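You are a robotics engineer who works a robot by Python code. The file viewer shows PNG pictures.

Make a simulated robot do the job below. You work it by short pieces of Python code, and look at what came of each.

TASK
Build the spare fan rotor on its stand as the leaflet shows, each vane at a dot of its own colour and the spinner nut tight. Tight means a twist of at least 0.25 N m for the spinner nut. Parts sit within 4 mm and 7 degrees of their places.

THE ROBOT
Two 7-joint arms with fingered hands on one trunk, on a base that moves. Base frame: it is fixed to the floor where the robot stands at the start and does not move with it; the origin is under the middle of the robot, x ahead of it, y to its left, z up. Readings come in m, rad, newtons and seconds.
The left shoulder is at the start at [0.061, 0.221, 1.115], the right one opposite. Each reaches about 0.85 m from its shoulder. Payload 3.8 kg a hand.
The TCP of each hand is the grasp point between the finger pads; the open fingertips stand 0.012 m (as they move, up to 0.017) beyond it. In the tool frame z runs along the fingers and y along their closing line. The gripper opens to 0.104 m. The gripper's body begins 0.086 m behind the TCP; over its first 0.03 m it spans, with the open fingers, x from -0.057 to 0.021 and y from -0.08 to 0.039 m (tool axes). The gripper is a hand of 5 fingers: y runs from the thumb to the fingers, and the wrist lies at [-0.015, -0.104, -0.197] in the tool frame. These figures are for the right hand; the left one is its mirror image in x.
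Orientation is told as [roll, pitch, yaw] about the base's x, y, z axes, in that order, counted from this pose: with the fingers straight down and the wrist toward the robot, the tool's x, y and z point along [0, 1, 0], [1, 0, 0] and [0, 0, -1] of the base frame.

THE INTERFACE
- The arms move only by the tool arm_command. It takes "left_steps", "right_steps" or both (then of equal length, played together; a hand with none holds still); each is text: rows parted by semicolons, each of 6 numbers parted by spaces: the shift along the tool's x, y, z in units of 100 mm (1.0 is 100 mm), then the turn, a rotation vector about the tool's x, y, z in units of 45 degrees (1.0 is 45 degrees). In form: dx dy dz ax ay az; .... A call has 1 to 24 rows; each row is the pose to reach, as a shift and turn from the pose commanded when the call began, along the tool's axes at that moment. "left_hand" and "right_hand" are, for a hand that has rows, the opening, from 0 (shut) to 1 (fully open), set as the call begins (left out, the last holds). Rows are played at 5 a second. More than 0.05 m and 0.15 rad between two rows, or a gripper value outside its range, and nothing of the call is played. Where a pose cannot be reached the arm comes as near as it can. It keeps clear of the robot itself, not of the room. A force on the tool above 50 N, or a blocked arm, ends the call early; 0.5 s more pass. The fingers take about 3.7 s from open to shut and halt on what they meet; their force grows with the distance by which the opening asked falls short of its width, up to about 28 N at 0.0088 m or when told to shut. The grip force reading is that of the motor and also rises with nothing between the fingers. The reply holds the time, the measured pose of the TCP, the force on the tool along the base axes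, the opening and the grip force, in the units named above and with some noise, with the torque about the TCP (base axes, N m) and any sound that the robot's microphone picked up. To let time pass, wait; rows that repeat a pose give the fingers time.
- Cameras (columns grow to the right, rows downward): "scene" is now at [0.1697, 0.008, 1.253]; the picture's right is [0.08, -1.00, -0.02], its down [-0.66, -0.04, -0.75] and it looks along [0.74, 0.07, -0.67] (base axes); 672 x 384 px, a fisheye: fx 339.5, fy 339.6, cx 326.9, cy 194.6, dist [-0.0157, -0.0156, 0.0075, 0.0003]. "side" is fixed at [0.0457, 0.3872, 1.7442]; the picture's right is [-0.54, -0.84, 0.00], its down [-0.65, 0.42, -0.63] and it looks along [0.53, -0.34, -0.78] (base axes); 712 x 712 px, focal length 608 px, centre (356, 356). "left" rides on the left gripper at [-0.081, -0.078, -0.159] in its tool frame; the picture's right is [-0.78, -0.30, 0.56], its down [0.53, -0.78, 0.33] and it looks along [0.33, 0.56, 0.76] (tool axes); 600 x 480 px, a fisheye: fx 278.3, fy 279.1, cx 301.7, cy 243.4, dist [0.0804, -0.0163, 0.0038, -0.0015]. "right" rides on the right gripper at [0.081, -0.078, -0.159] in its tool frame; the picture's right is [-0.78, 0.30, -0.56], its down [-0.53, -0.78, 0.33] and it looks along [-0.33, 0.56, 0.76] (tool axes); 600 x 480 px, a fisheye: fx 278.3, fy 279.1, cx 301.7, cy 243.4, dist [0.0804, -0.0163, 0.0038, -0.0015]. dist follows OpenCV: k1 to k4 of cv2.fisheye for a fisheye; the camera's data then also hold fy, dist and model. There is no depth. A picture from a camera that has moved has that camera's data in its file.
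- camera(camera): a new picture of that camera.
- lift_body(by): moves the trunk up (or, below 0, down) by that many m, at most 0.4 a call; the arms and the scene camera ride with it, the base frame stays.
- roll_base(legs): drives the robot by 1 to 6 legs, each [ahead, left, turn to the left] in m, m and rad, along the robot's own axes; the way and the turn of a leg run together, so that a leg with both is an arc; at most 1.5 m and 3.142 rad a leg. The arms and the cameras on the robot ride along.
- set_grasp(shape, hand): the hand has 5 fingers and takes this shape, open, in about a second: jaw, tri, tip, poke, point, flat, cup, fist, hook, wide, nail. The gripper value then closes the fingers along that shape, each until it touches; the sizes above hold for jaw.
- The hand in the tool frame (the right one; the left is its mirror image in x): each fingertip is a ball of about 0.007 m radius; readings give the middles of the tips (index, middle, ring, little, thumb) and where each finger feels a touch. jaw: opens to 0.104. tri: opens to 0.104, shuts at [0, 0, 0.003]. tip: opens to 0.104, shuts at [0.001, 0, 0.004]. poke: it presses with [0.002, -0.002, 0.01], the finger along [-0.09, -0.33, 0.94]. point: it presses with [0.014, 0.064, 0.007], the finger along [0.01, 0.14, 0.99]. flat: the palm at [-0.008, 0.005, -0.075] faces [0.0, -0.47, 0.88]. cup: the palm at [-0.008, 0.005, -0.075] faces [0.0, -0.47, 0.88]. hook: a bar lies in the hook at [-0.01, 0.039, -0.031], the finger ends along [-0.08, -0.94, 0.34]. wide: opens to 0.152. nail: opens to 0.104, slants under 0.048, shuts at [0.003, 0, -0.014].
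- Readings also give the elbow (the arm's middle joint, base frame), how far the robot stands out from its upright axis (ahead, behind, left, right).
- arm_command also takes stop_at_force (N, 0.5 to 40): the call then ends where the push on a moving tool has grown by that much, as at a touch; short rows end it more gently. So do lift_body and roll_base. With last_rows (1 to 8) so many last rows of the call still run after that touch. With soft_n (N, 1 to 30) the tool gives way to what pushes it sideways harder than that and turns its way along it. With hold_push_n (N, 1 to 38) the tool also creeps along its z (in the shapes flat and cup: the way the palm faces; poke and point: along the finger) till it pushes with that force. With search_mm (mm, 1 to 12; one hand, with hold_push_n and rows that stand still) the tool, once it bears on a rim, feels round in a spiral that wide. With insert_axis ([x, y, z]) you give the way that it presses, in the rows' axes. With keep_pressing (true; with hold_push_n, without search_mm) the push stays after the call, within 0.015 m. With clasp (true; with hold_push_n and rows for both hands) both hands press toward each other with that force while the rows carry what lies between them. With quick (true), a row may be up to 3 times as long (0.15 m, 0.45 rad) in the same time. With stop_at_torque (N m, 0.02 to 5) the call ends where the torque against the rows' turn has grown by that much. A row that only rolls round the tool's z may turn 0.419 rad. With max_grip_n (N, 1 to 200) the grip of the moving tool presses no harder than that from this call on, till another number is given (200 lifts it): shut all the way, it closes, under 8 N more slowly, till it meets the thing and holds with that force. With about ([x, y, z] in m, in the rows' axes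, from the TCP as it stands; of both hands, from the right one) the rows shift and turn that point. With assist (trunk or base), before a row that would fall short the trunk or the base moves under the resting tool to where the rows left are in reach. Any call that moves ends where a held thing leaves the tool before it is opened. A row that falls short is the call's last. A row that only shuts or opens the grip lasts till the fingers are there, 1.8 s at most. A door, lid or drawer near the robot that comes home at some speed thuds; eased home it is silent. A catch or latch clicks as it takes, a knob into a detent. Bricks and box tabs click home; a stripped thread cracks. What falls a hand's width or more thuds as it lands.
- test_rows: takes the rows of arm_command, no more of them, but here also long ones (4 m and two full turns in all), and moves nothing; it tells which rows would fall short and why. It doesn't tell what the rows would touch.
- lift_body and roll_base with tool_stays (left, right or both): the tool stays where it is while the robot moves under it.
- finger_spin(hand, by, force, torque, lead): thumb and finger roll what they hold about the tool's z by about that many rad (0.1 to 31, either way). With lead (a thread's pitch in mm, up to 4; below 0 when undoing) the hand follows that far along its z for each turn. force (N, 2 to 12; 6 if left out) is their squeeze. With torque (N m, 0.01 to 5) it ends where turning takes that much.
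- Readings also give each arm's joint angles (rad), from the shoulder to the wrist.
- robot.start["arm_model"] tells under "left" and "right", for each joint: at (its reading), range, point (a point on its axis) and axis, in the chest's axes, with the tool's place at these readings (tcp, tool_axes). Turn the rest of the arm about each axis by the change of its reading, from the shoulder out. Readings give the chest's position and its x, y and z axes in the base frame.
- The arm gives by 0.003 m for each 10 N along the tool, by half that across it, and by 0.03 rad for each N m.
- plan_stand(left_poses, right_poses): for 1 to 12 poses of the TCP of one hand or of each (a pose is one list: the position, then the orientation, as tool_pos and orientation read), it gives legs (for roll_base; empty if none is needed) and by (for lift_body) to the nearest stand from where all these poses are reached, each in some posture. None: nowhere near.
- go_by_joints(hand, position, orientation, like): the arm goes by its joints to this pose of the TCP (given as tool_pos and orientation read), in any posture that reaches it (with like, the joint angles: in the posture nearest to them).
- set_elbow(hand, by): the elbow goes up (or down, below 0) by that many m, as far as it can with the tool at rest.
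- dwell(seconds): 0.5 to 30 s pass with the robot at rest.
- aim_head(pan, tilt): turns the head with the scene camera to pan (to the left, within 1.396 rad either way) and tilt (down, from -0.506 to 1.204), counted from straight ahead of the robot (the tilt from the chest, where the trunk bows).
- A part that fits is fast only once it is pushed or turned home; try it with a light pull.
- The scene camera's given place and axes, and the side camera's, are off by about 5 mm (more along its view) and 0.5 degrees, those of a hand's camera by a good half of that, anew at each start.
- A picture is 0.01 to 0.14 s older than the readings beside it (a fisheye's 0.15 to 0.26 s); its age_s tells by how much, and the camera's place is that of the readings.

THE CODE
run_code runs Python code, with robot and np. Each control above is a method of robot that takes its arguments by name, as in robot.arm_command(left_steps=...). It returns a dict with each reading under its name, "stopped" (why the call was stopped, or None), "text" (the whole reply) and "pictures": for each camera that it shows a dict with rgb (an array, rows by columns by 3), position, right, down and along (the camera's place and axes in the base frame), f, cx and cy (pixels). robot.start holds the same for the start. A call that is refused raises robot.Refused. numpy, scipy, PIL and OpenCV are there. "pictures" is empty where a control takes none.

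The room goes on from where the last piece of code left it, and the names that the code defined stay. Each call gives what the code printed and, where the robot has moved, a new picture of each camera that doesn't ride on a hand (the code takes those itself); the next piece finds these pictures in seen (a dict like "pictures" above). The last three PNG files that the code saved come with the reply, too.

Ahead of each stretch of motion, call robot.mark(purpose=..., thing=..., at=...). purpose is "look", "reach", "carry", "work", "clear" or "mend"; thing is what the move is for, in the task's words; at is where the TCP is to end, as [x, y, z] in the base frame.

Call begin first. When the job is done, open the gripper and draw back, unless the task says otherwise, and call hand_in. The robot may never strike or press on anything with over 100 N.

Request:
begin()

```text
The code runs in /workdir/runs/start0.
t: 0.0
left_tool_pos: [0.4693, 0.2392, 1.2022]
left_orientation: [-0.001, 0.002, 0.0]
left_force: [0.5, -0.1, 0.1]
left_ft_torque: [-0.03, 0.03, 0.0]
left_opening: 0.1037
left_finger_force: 0.0
left_shape: jaw
left_fingertips: [[-0.0059, 0.0586, 0.0025], [0.0109, 0.0591, 0.004], [0.029, 0.0599, -0.0003], [0.0434, 0.057, -0.0193], [-0.0005, -0.0589, 0.0021]]
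left_joint angles: [1.81, 0.906, -0.721, 1.869, 1.319, -2.011, 0.756]
left_elbow: [0.2563, 0.4389, 1.1504]
right_tool_pos: [0.503, -0.2194, 1.203]
right_orientation: [-0.001, -0.001, 0.001]
right_force: [0.6, 0.3, -0.2]
right_ft_torque: [0.01, -0.04, 0.02]
right_opening: 0.1034
right_finger_force: 0.1
right_shape: jaw
right_fingertips: [[0.0061, 0.0574, 0.0028], [-0.0108, 0.0589, 0.0044], [-0.0278, 0.0594, -0.0002], [-0.0432, 0.0573, -0.019], [-0.0003, -0.0583, 0.0026]]
right_joint angles: [1.827, 0.798, -0.763, 1.756, -1.911, 1.99, -2.416]
right_elbow: [0.2782, -0.4158, 1.1518]
trunk travel left (down, up): [-0.196, 0.26]
robot x, y, heading: [0.0004, 0.0004, 0.0]
stands out: [0.579, 0.316, 0.519, 0.496]
chest position: [0.0211, -0.0002, 1.1218]
chest axes: [[0.9841, 0.0, -0.1774], [0.0, 1.0, 0.0], [0.1774, 0.0, 0.9841]]
head pan, tilt: [0.086, 0.55]
at 0 s; pictures: scene, side
```

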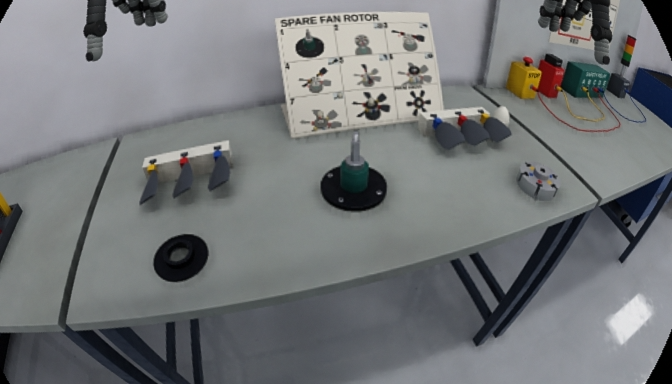

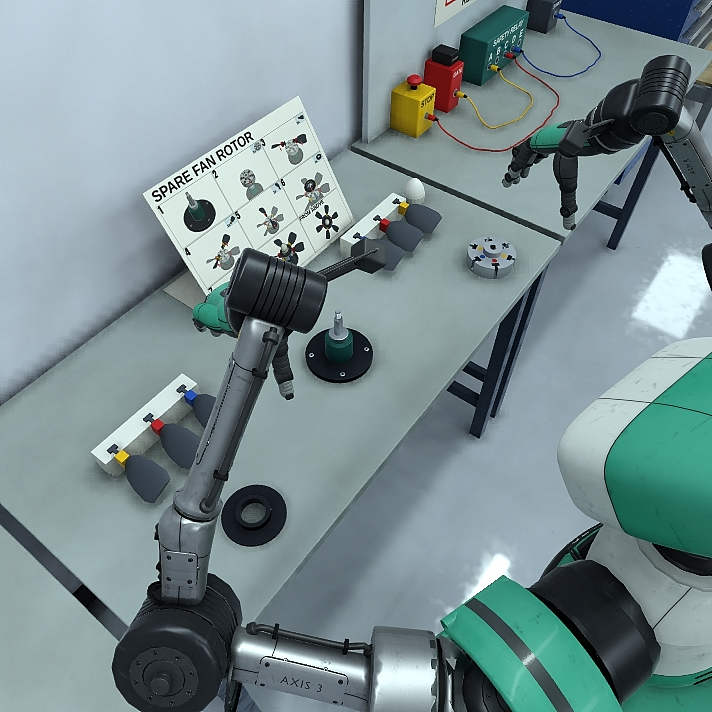

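```python
from PIL import Image
import cv2
print(robot.start.keys())
P=robot.start['pictures']
for k,v in P.items(): print(k,{a:(b if a!='rgb' else b.shape) for a,b in v.items()})
def crop(p,box,s,name):
    im=Image.fromarray(p['rgb']).crop(box); im=im.resize((int(im.width*s),int(im.height*s)),Image.LANCZOS); im.save(name)
crop(P['scene'],(260,0,460,145),6,'a.png')
crop(P['side'],(130,85,370,310),5,'b.png')
crop(P['side'],(290,160,540,400),5,'c.png')
print(robot.start['arm_model'])
```

```text
dict_keys(['stopped', 'text', 't', 'left_tool_pos', 'left_orientation', 'left_force', 'left_ft_torque', 'left_opening', 'left_finger_force', 'left_shape', 'left_fingertips', 'left_joint angles', 'left_elbow', 'right_tool_pos', 'right_orientation', 'right_force', 'right_ft_torque', 'right_opening', 'right_finger_force', 'right_shape', 'right_fingertips', 'right_joint angles', 'right_elbow', 'trunk travel left (down, up)', 'robot x, y, heading', 'stands out', 'chest position', 'chest axes', 'head pan, tilt', 'pictures', 'arm_model'])
scene {'position': array([0.1697, 0.008 , 1.253 ]), 'right': array([ 0.0844, -0.9963, -0.0152]), 'down': array([-0.6637, -0.0448, -0.7466]), 'along': array([ 0.7432,  0.0731, -0.6651]), 'f': 339.5, 'cx': 326.9, 'cy': 194.6, 'fy': 339.6, 'dist': array([-0.0157, -0.0156,  0.0075,  0.0003]), 'model': 'fisheye', 'age_s': 0.197, 'rgb': (384, 672, 3)}
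right {'position': array([ 0.4232, -0.1419,  1.3619]), 'right': array([ 0.2961, -0.776 ,  0.5569]), 'down': array([-0.7775, -0.5345, -0.3312]), 'along': array([ 0.5547, -0.335 , -0.7616]), 'f': 278.3, 'cx': 301.7, 'cy': 243.4, 'fy': 279.1, 'dist': array([ 0.0804, -0.0163,  0.0038, -0.0015]), 'model': 'fisheye', 'age_s': 0.233, 'rgb': (480, 600, 3)}
left {'position': array([0.392 , 0.1586, 1.3616]), 'right': array([-0.2951, -0.7765, -0.5567]), 'down': array([-0.7774,  0.5339, -0.3327]), 'along': array([ 0.5555,  0.3346, -0.7612]), 'f': 278.3, 'cx': 301.7, 'cy': 243.4, 'fy': 279.1, 'dist': array([ 0.0804, -0.0163,  0.0038, -0.0015]), 'model': 'fisheye', 'age_s': 0.195, 'rgb': (480, 600, 3)}
side {'position': array([0.0457, 0.3872, 1.7442]), 'right': array([-0.5449, -0.8385,  0.    ]), 'down': array([-0.6528,  0.4242, -0.6276]), 'along': array([ 0.5263, -0.342 , -0.7785]), 'f': 608.3, 'cx': 356.0, 'cy': 356.0, 'age_s': 0.08, 'rgb': (712, 712, 3)}
{'left': {'at': [1.8106, 0.906, -0.72082, 1.86872, 1.31964, -2.0101, 0.75608], 'range': [[-1.15192, 2.96706], [-0.40143, 2.56563], [-2.56563, 2.56563], [0.03491, 2.51327], [-2.86234, 2.86234], [-2.00713, 2.00713], [-3.00197, 3.00197]], 'point': [[0.0396, 0.1521, 0.0002], [0.0396, 0.2211, 0.0002], [0.0921, 0.29, 0.0131], [0.2243, 0.4389, 0.0683], [0.2583, 0.3925, 0.1609], [0.2885, 0.2541, 0.3332], [0.3289, 0.2541, 0.2959]], 'axis': [[0.0, -1.0, 0.0], [-0.2378, 0.0, 0.9713], [-0.5992, -0.787, -0.1467], [0.7312, -0.4634, -0.5005], [-0.1357, 0.6203, -0.7725], [-0.4658, -0.7281, -0.5029], [-0.7337, 0.0001, 0.6794]], 'slides': [False, False, False, False, False, False, False], 'tcp': [0.4263, 0.2391, 0.1576], 'tool_axes': [[-0.0005, 1.0, -0.0008], [0.9842, 0.0007, 0.1771], [0.1771, -0.0007, -0.9842]]}, 'right': {'at': [1.82788, 0.79814,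 -0.76358, 1.7558, -1.91114, 1.99002, -2.41623], 'range': [[-1.15192, 2.96706], [-0.40143, 2.56563], [-2.56563, 2.56563], [0.03491, 2.51327], [-2.86234, 2.86234], [-2.00713, 2.00713], [-3.00197, 3.00197]], 'point': [[0.0396, -0.1521, 0.0002], [0.0396, -0.2211, 0.0002], [0.0988, -0.2838, 0.0158], [0.2455, -0.4159, 0.0765], [0.2841, -0.3705, 0.1678], [0.3211, -0.2353, 0.3413], [0.3614, -0.2353, 0.3039]], 'axis': [[0.0, -1.0, 0.0], [0.2546, 0.0, -0.967], [0.675, -0.7161, 0.1777], [-0.6763, -0.5043, 0.537], [0.1657, 0.6061, 0.7779], [-0.4508, 0.7481, -0.4869], [0.7337, -0.0001, -0.6795]], 'slides': [False, False, False, False, False, False, False], 'tcp': [0.4588, -0.2204, 0.1657], 'tool_axes': [[0.0, 1.0, -0.0002], [0.9842, 0.0, 0.177], [0.177, -0.0002, -0.9842]]}}
at 0 s; pictures: a.png, b.png, c.png
```

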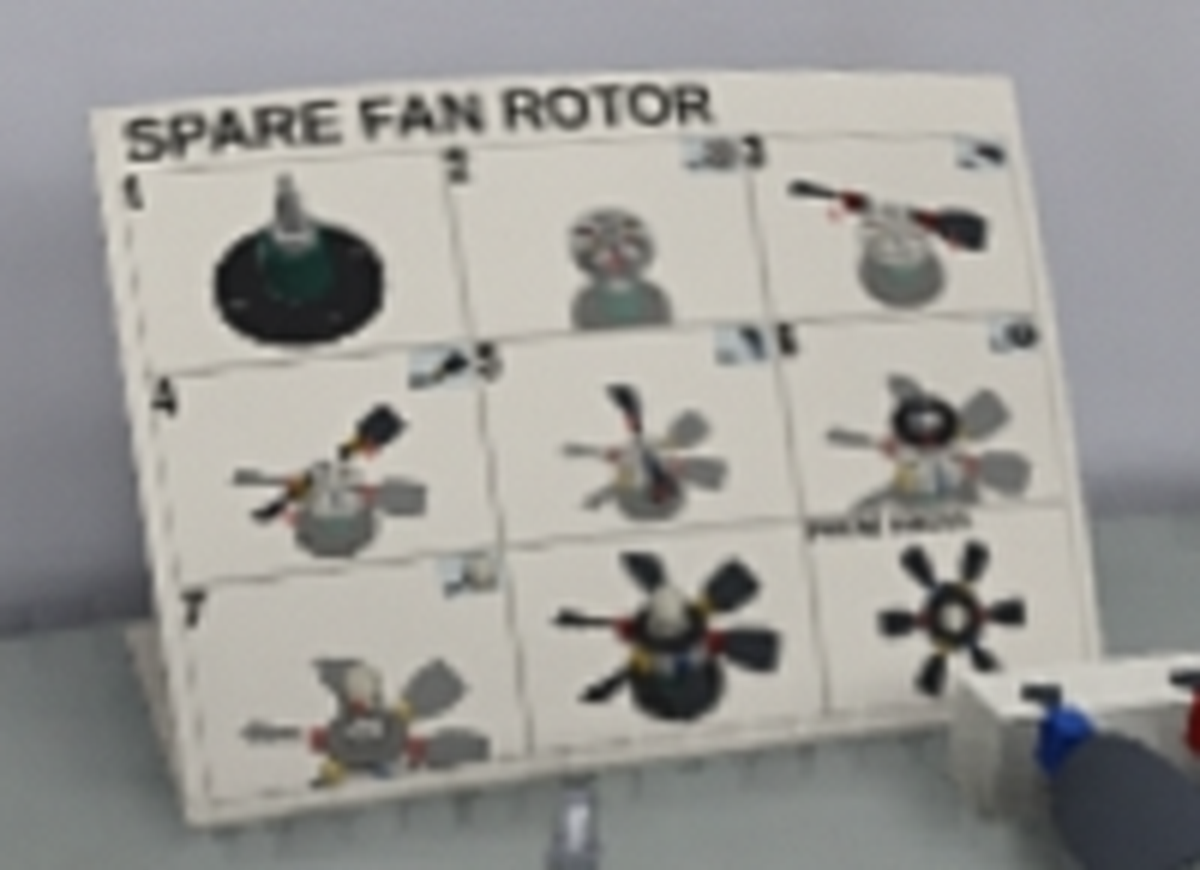

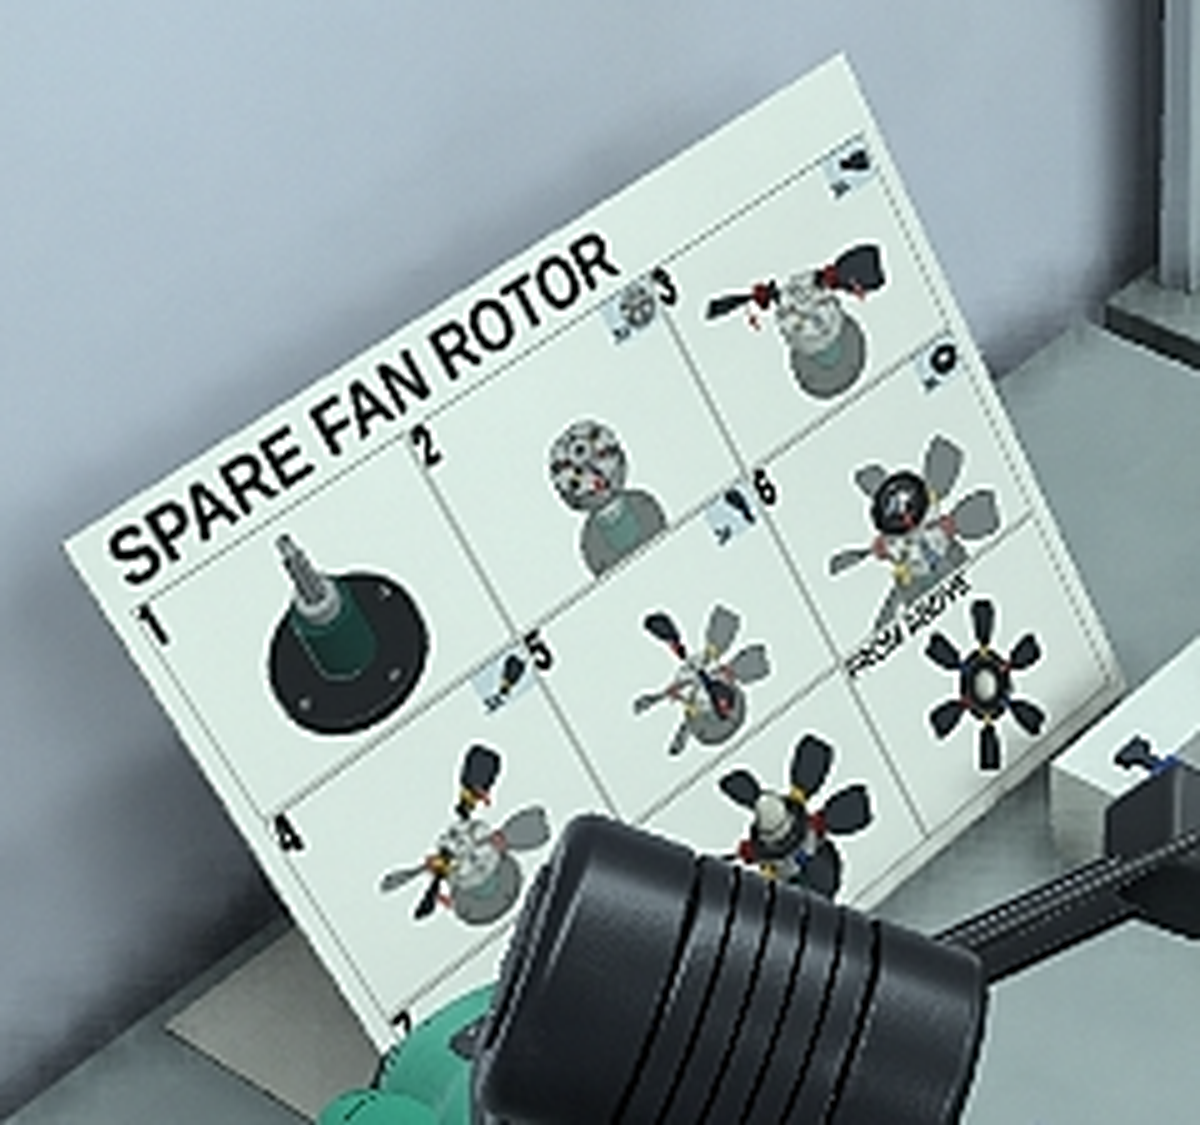

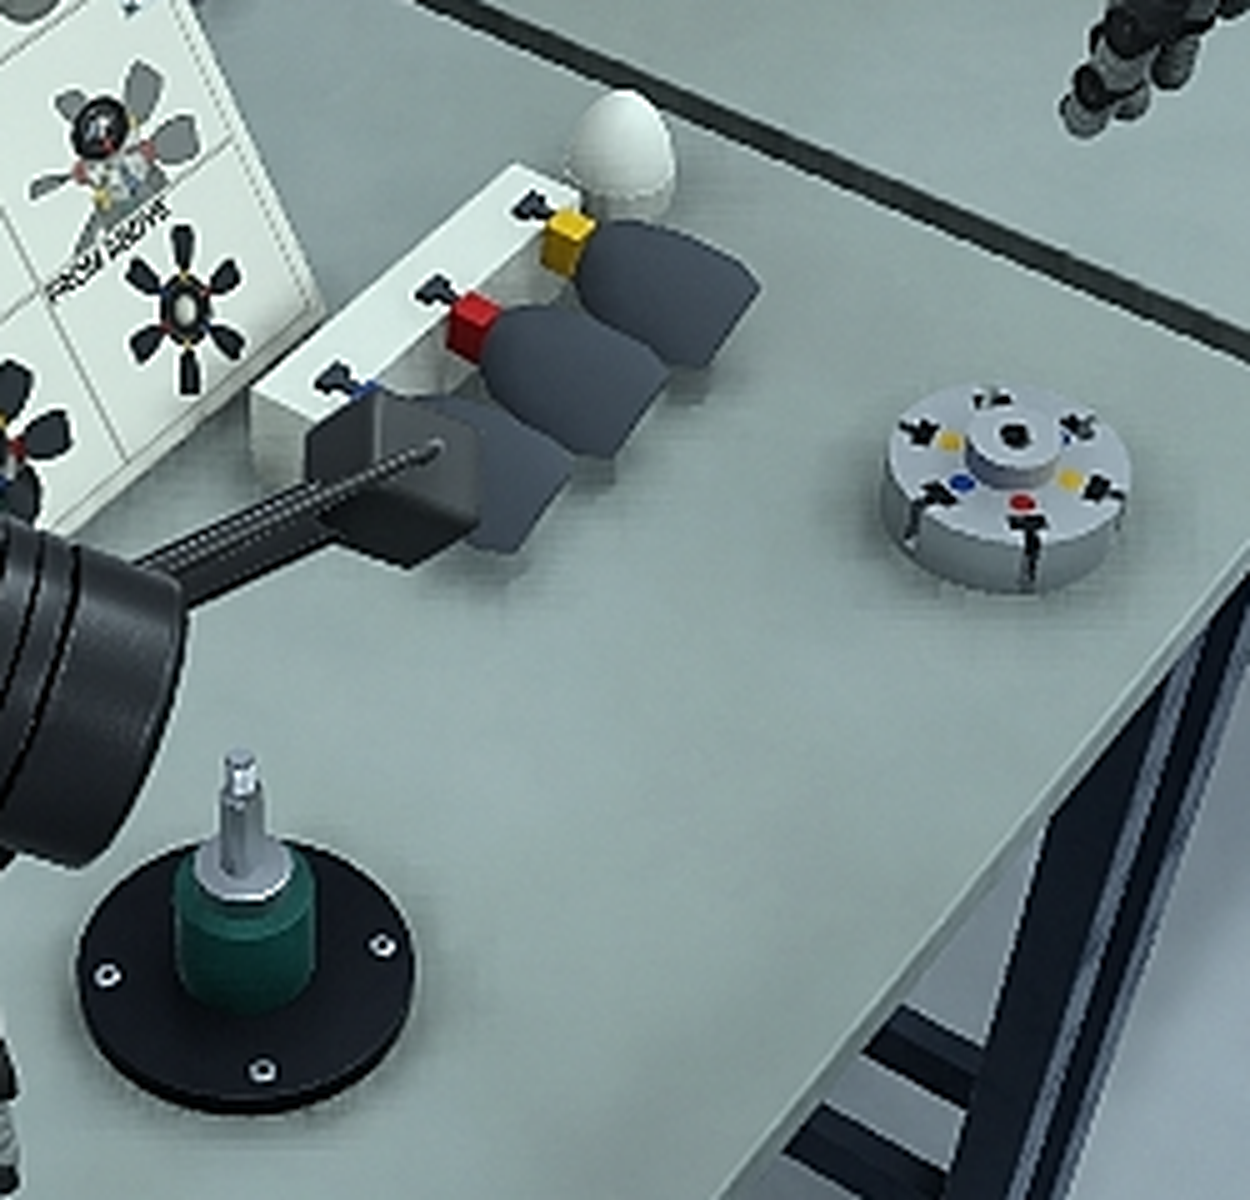

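```python
def snap(cam,n=1):
    ps=[robot.camera(camera=cam)['pictures'][cam] for i in range(n)]
    p=dict(ps[-1]); p['rgb']=np.clip(np.mean([q['rgb'].astype(float) for q in ps],0)+.5,0,255).astype(np.uint8)
    for k in ('position','right','down','along'): p[k]=np.mean([q[k] for q in ps],0)
    return p
r=robot.camera(camera='left'); print(r['text'])
S0={c:snap(c,6) for c in ('scene','side','left','right')}
crop(S0['left'],(0,0,600,480),2,'a.png')
crop(S0['right'],(0,0,600,480),2,'b.png')
crop(S0['scene'],(0,0,672,384),2,'c.png')
```

```text
taken
at 0 s; pictures: a.png, b.png, c.png
```

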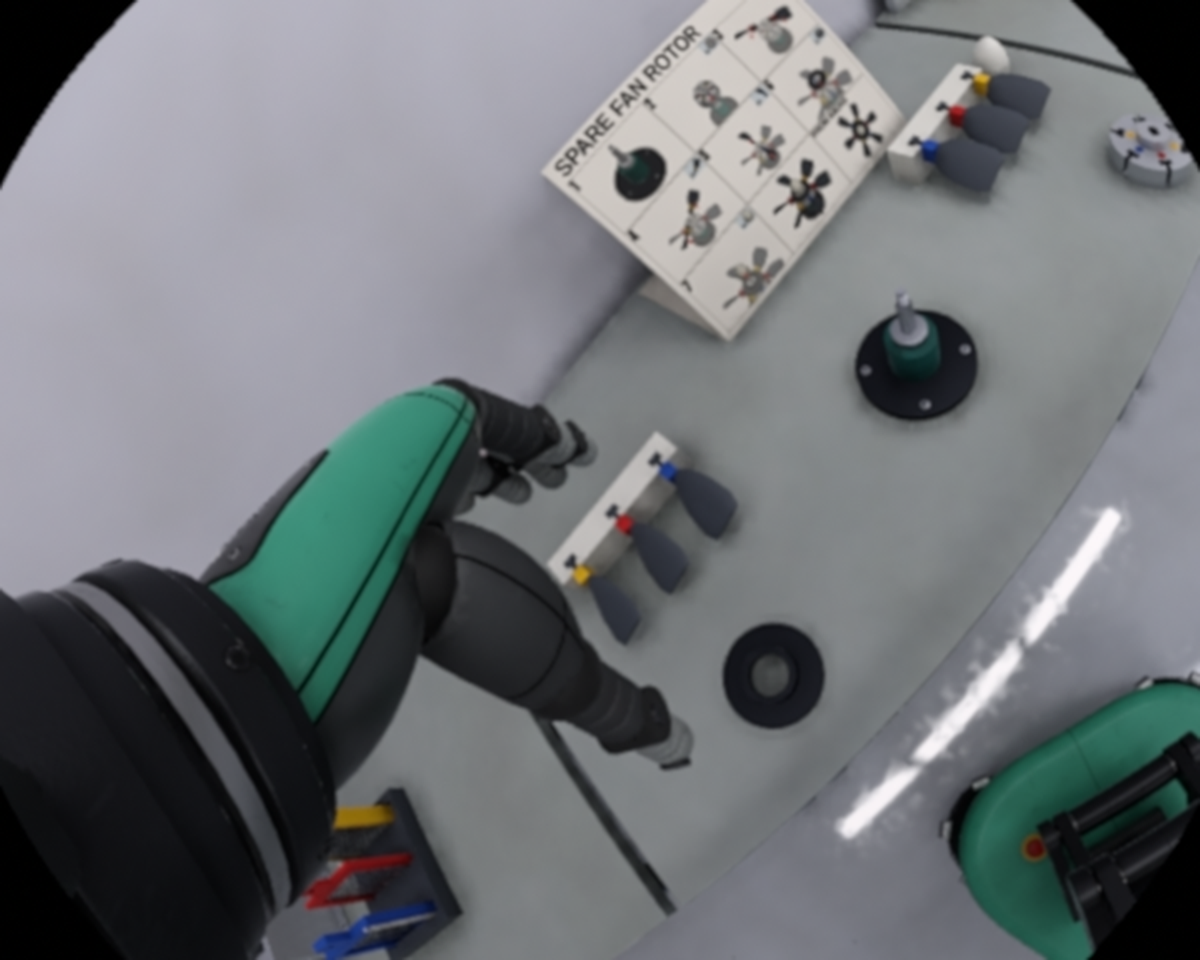

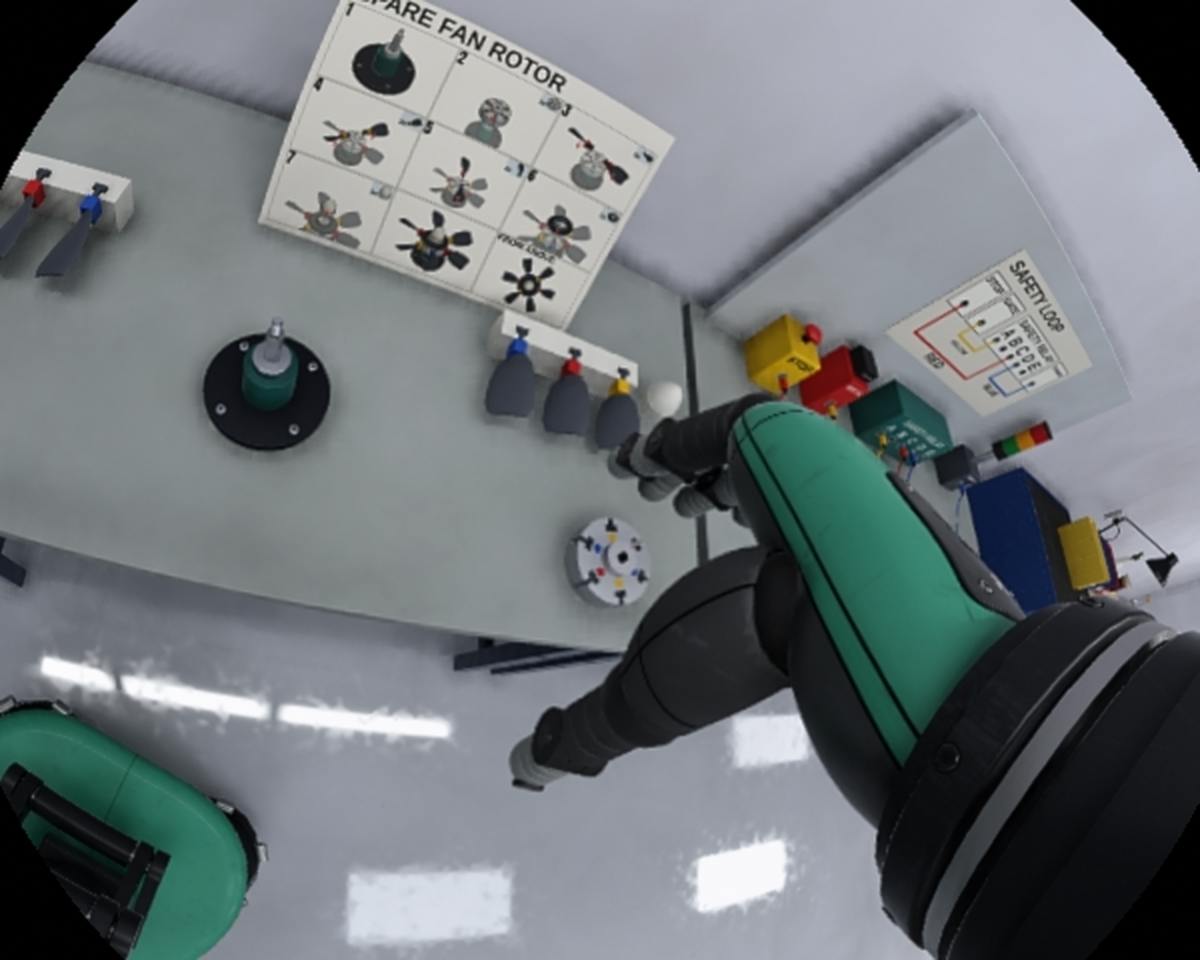

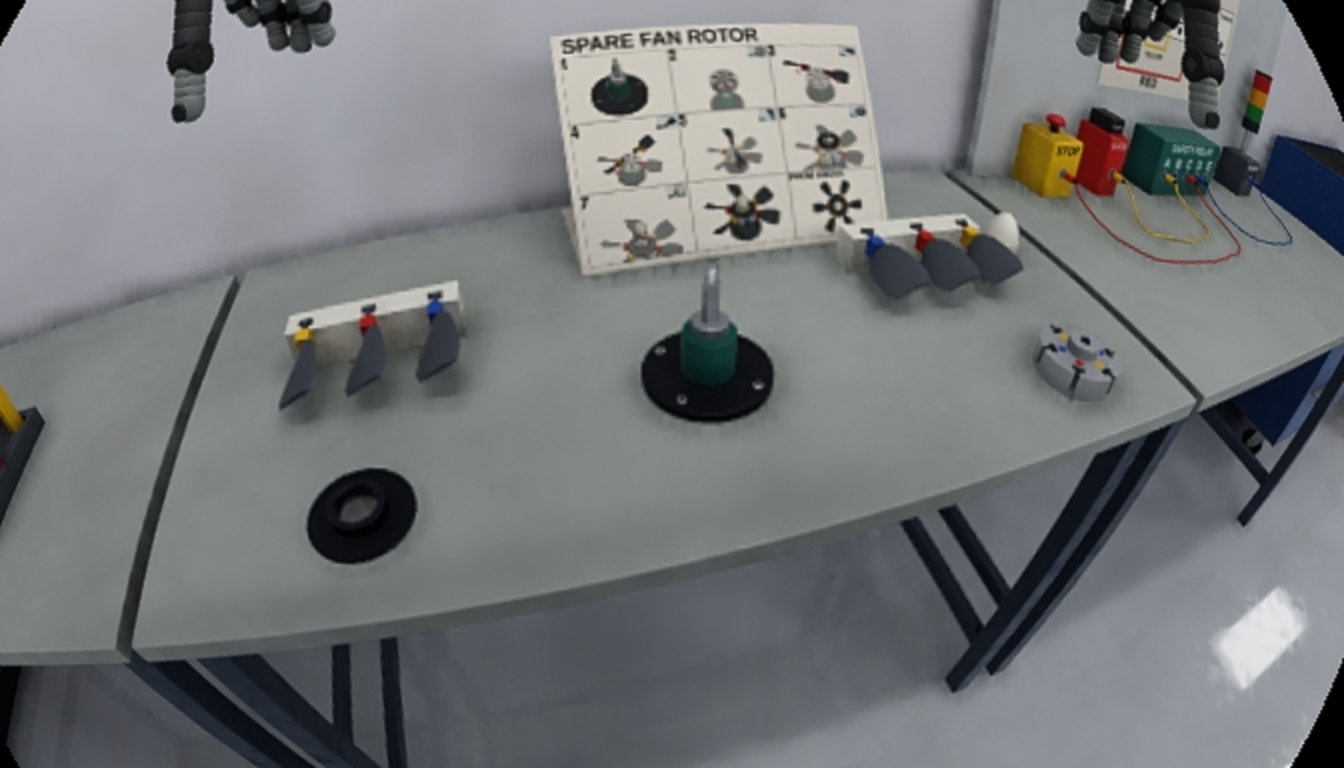

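```python
from PIL import ImageDraw
from scipy.spatial.transform import Rotation as Rot
from scipy.optimize import least_squares
np.set_printoptions(precision=4,suppress=True,linewidth=160)
def camR(p):
    M=np.stack([p['right'],p['down'],p['along']],1); u,s,vt=np.linalg.svd(M); return u@vt
def proj(p,X):
    X=np.asarray(X,float); c=(X-p['position'])@camR(p)
    if p.get('model')=='fisheye':
        r=np.hypot(c[...,0],c[...,1])+1e-12; th=np.arctan2(r,c[...,2]); k=p['dist']
        td=th*(1+k[0]*th**2+k[1]*th**4+k[2]*th**6+k[3]*th**8)
        return np.stack([p['cx']+p['f']*td*c[...,0]/r,p['cy']+p['fy']*td*c[...,1]/r],-1)
    return np.stack([p['cx']+p['f']*c[...,0]/c[...,2],p['cy']+p['f']*c[...,1]/c[...,2]],-1)
def ray(p,uv):
    uv=np.asarray(uv,float)
    x=(uv[...,0]-p['cx'])/p['f']; y=(uv[...,1]-p['cy'])/p.get('fy',p['f'])
    if p.get('model')=='fisheye':
        td=np.hypot(x,y)+1e-12; th=td.copy(); k=p['dist']
        for i in range(20):
            th=th-(th*(1+k[0]*th**2+k[1]*th**4+k[2]*th**6+k[3]*th**8)-td)/(1+3*k[0]*th**2+5*k[1]*th**4+7*k[2]*th**6+9*k[3]*th**8)
        c=np.stack([np.sin(th)*x/td,np.sin(th)*y/td,np.cos(th)],-1)
    else:
        c=np.stack([x,y,np.ones_like(x)],-1); c/=np.linalg.norm(c,axis=-1,keepdims=True)
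    return c@camR(p).T
def onz(p,uv,z):
    d=ray(p,uv); t=(z-p['position'][2])/d[...,2]; return p['position']+d*t[...,None]
def tri(obs):
    A=np.zeros((3,3));b=np.zeros(3)
    for p,uv in obs:
        d=ray(p,uv);M=np.eye(3)-np.outer(d,d);A+=M;b+=M@p['position']
    X=np.linalg.solve(A,b); return X,[np.round(proj(p,X)-uv,1) for p,uv in obs]
def zoom(p,c,h,size=600,gamma=1.0,pts=None,step=10):
    x0=int(round(c[0]-h));y0=int(round(c[1]-h));n=int(2*h);s=size/n
    a=(255*(p['rgb']/255.)**gamma).astype(np.uint8)
    im=Image.fromarray(a).crop((x0,y0,x0+n,y0+n)).resize((size,size),Image.BICUBIC); d=ImageDraw.Draw(im)
    for x in range(x0,x0+n):
        if x%step==0: X=(x-x0+.5)*s; d.line([X,0,X,8],fill=(255,0,255)); d.text((X+2,8),str(x),fill=(255,0,255))
    for y in range(y0,y0+n):
        if y%step==0: Y=(y-y0+.5)*s; d.line([0,Y,8,Y],fill=(255,0,255)); d.text((10,Y-5),str(y),fill=(255,0,255))
    if pts is not None:
        for q in np.asarray(pts).reshape(-1,2):
            X=(q[0]-x0+.5)*s;Y=(q[1]-y0+.5)*s; d.ellipse([X-1,Y-1,X+1,Y+1],fill=(0,255,0))
    d.text((size-190,size-14),f"x0={x0} y0={y0} s={s:.3f}",fill=(255,0,255))
    return im
def sheet(ims,name,cols=2):
    w=max(i.width for i in ims);h=max(i.height for i in ims);rows=(len(ims)+cols-1)//cols
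    o=Image.new('RGB',(w*cols,h*rows))
    for i,im in enumerate(ims): o.paste(im,((i%cols)*w,(i//cols)*h))
    o.save(name)
CN=('scene','side','left','right')
X,e=tri([(S0['scene'],(356,133)),(S0['side'],(337.5,312)),(S0['left'],(450.5,148)),(S0['right'],(138.5,160))]);print(X,e)
Xs=X-[0,0,.06]
Xh,e=tri([(S0['scene'],(543,170)),(S0['side'],(492.5,246.5)),(S0['left'],(576.5,65)),(S0['right'],(311,278))]);print(Xh,e)
sheet([zoom(S0[c],proj(S0[c],Xs),50,gamma=.8) for c in CN],'a.png')
sheet([zoom(S0[c],proj(S0[c],Xh-[0,0,.02]),30) for c in CN],'b.png')
Xr,e=tri([(S0['scene'],(461,120)),(S0['side'],(384.5,225)),(S0['left'],(478,57.5)),(S0['right'],(285.5,183))]);print(Xr,e)
sheet([zoom(S0[c],proj(S0[c],Xr),60) for c in CN],'c.png')
```

```text
[0.6877 0.0082 0.9386] [array([-1.9,  0.1]), array([0.7, 2.8]), array([ 2. , -1.3]), array([ 1.8, -2.7])]
[ 0.7382 -0.4256  0.849 ] [array([-2.6, -0.1]), array([1.6, 2.8]), array([ 1.9, -0.5]), array([ 2.4, -2.4])]
[ 0.933  -0.2665  0.8489] [array([-1.3,  0.2]), array([-0.2,  1.8]), array([ 1.4, -0.5]), array([ 1.6, -1.2])]
at 0 s; pictures: a.png, b.png, c.png
```

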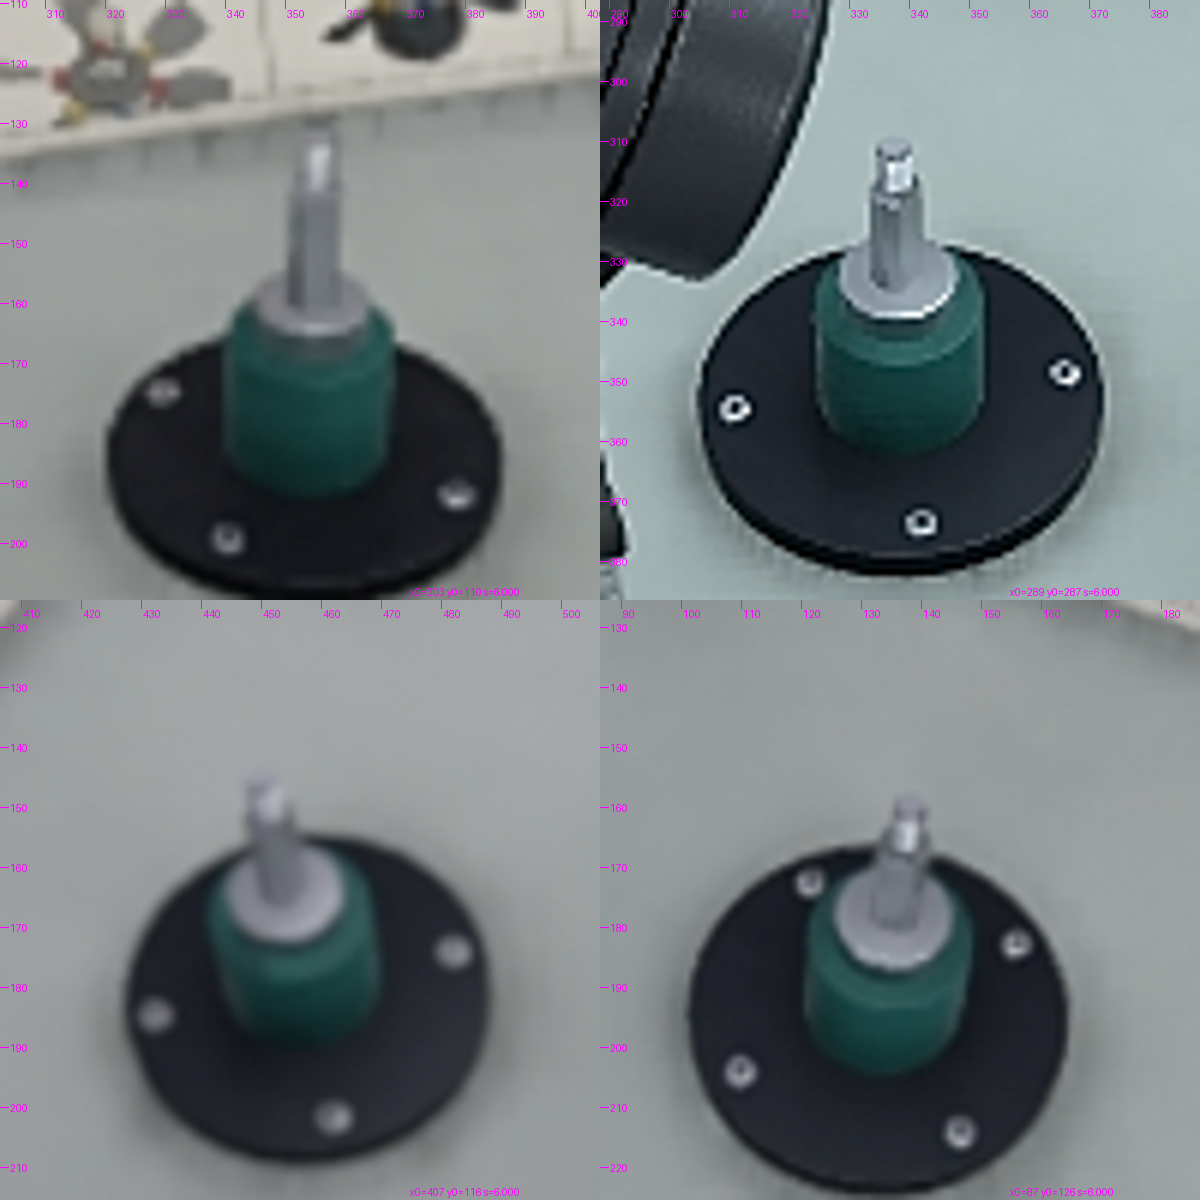

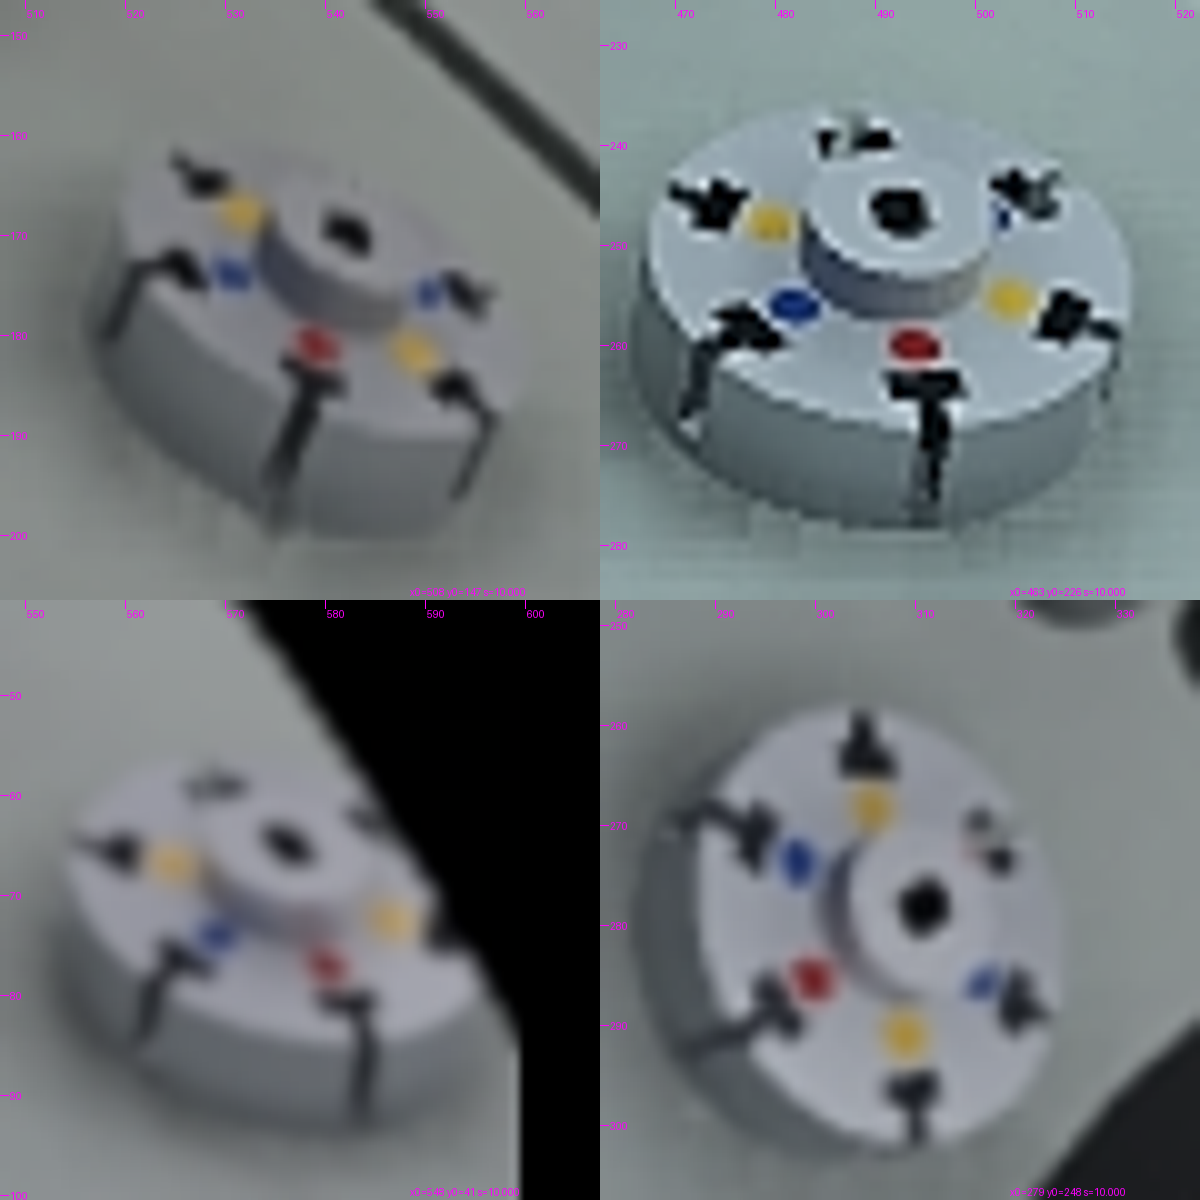

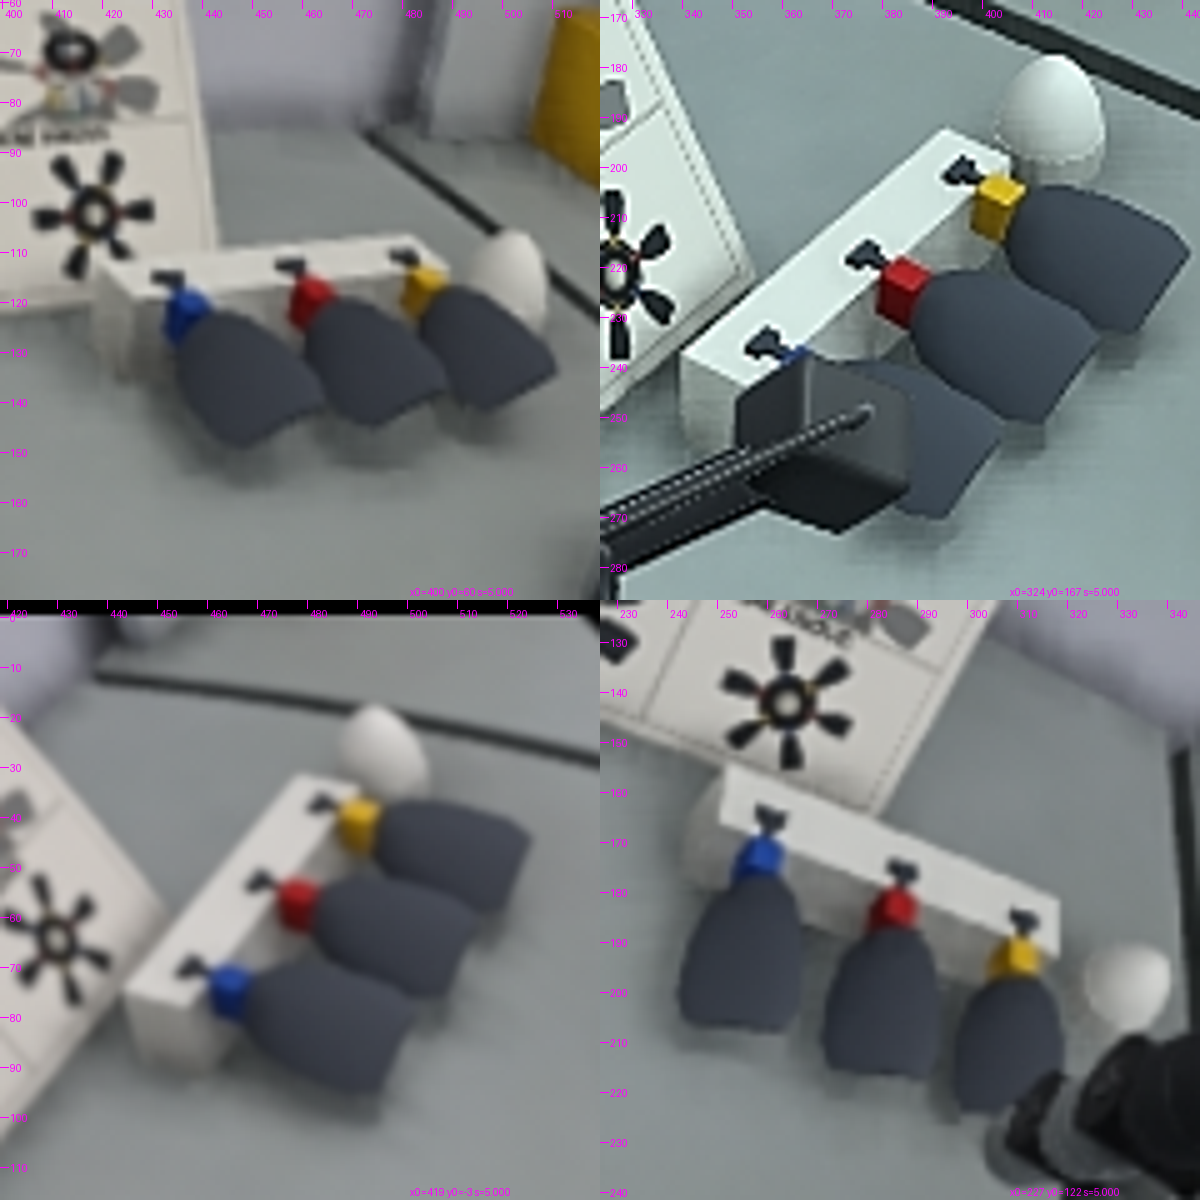

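```python
Xl,e=tri([(S0['scene'],(184,161)),(S0['side'],(157,425)),(S0['left'],(312,262)),(S0['right'],(16.5,95))]);print(Xl,e)
sheet([zoom(S0[c],proj(S0[c],Xl-[.02,0,0]),60 if c!='side' else 75) for c in CN],'a.png')
Xg,e=tri([(S0['scene'],(180,255)),(S0['side'],(254,513)),(S0['left'],(386,337))]);print(Xg,e)
sheet([zoom(S0[c],proj(S0[c],Xg),40,gamma=.45) for c in CN[:3]],'b.png')
sheet([zoom(S0['right'],(235,90),110,1320)],'c.png',1)
```

```text
[0.6959 0.3672 0.8598] [array([-0.6,  0.1]), array([1.1, 2.6]), array([2.1, 0.3]), array([ 1.4, -3.9])]
[0.4869 0.2987 0.816 ] [array([ 0.4, -1.7]), array([-0.7,  1.7]), array([1.1, 0.1])]
at 0 s; pictures: a.png, b.png, c.png
```

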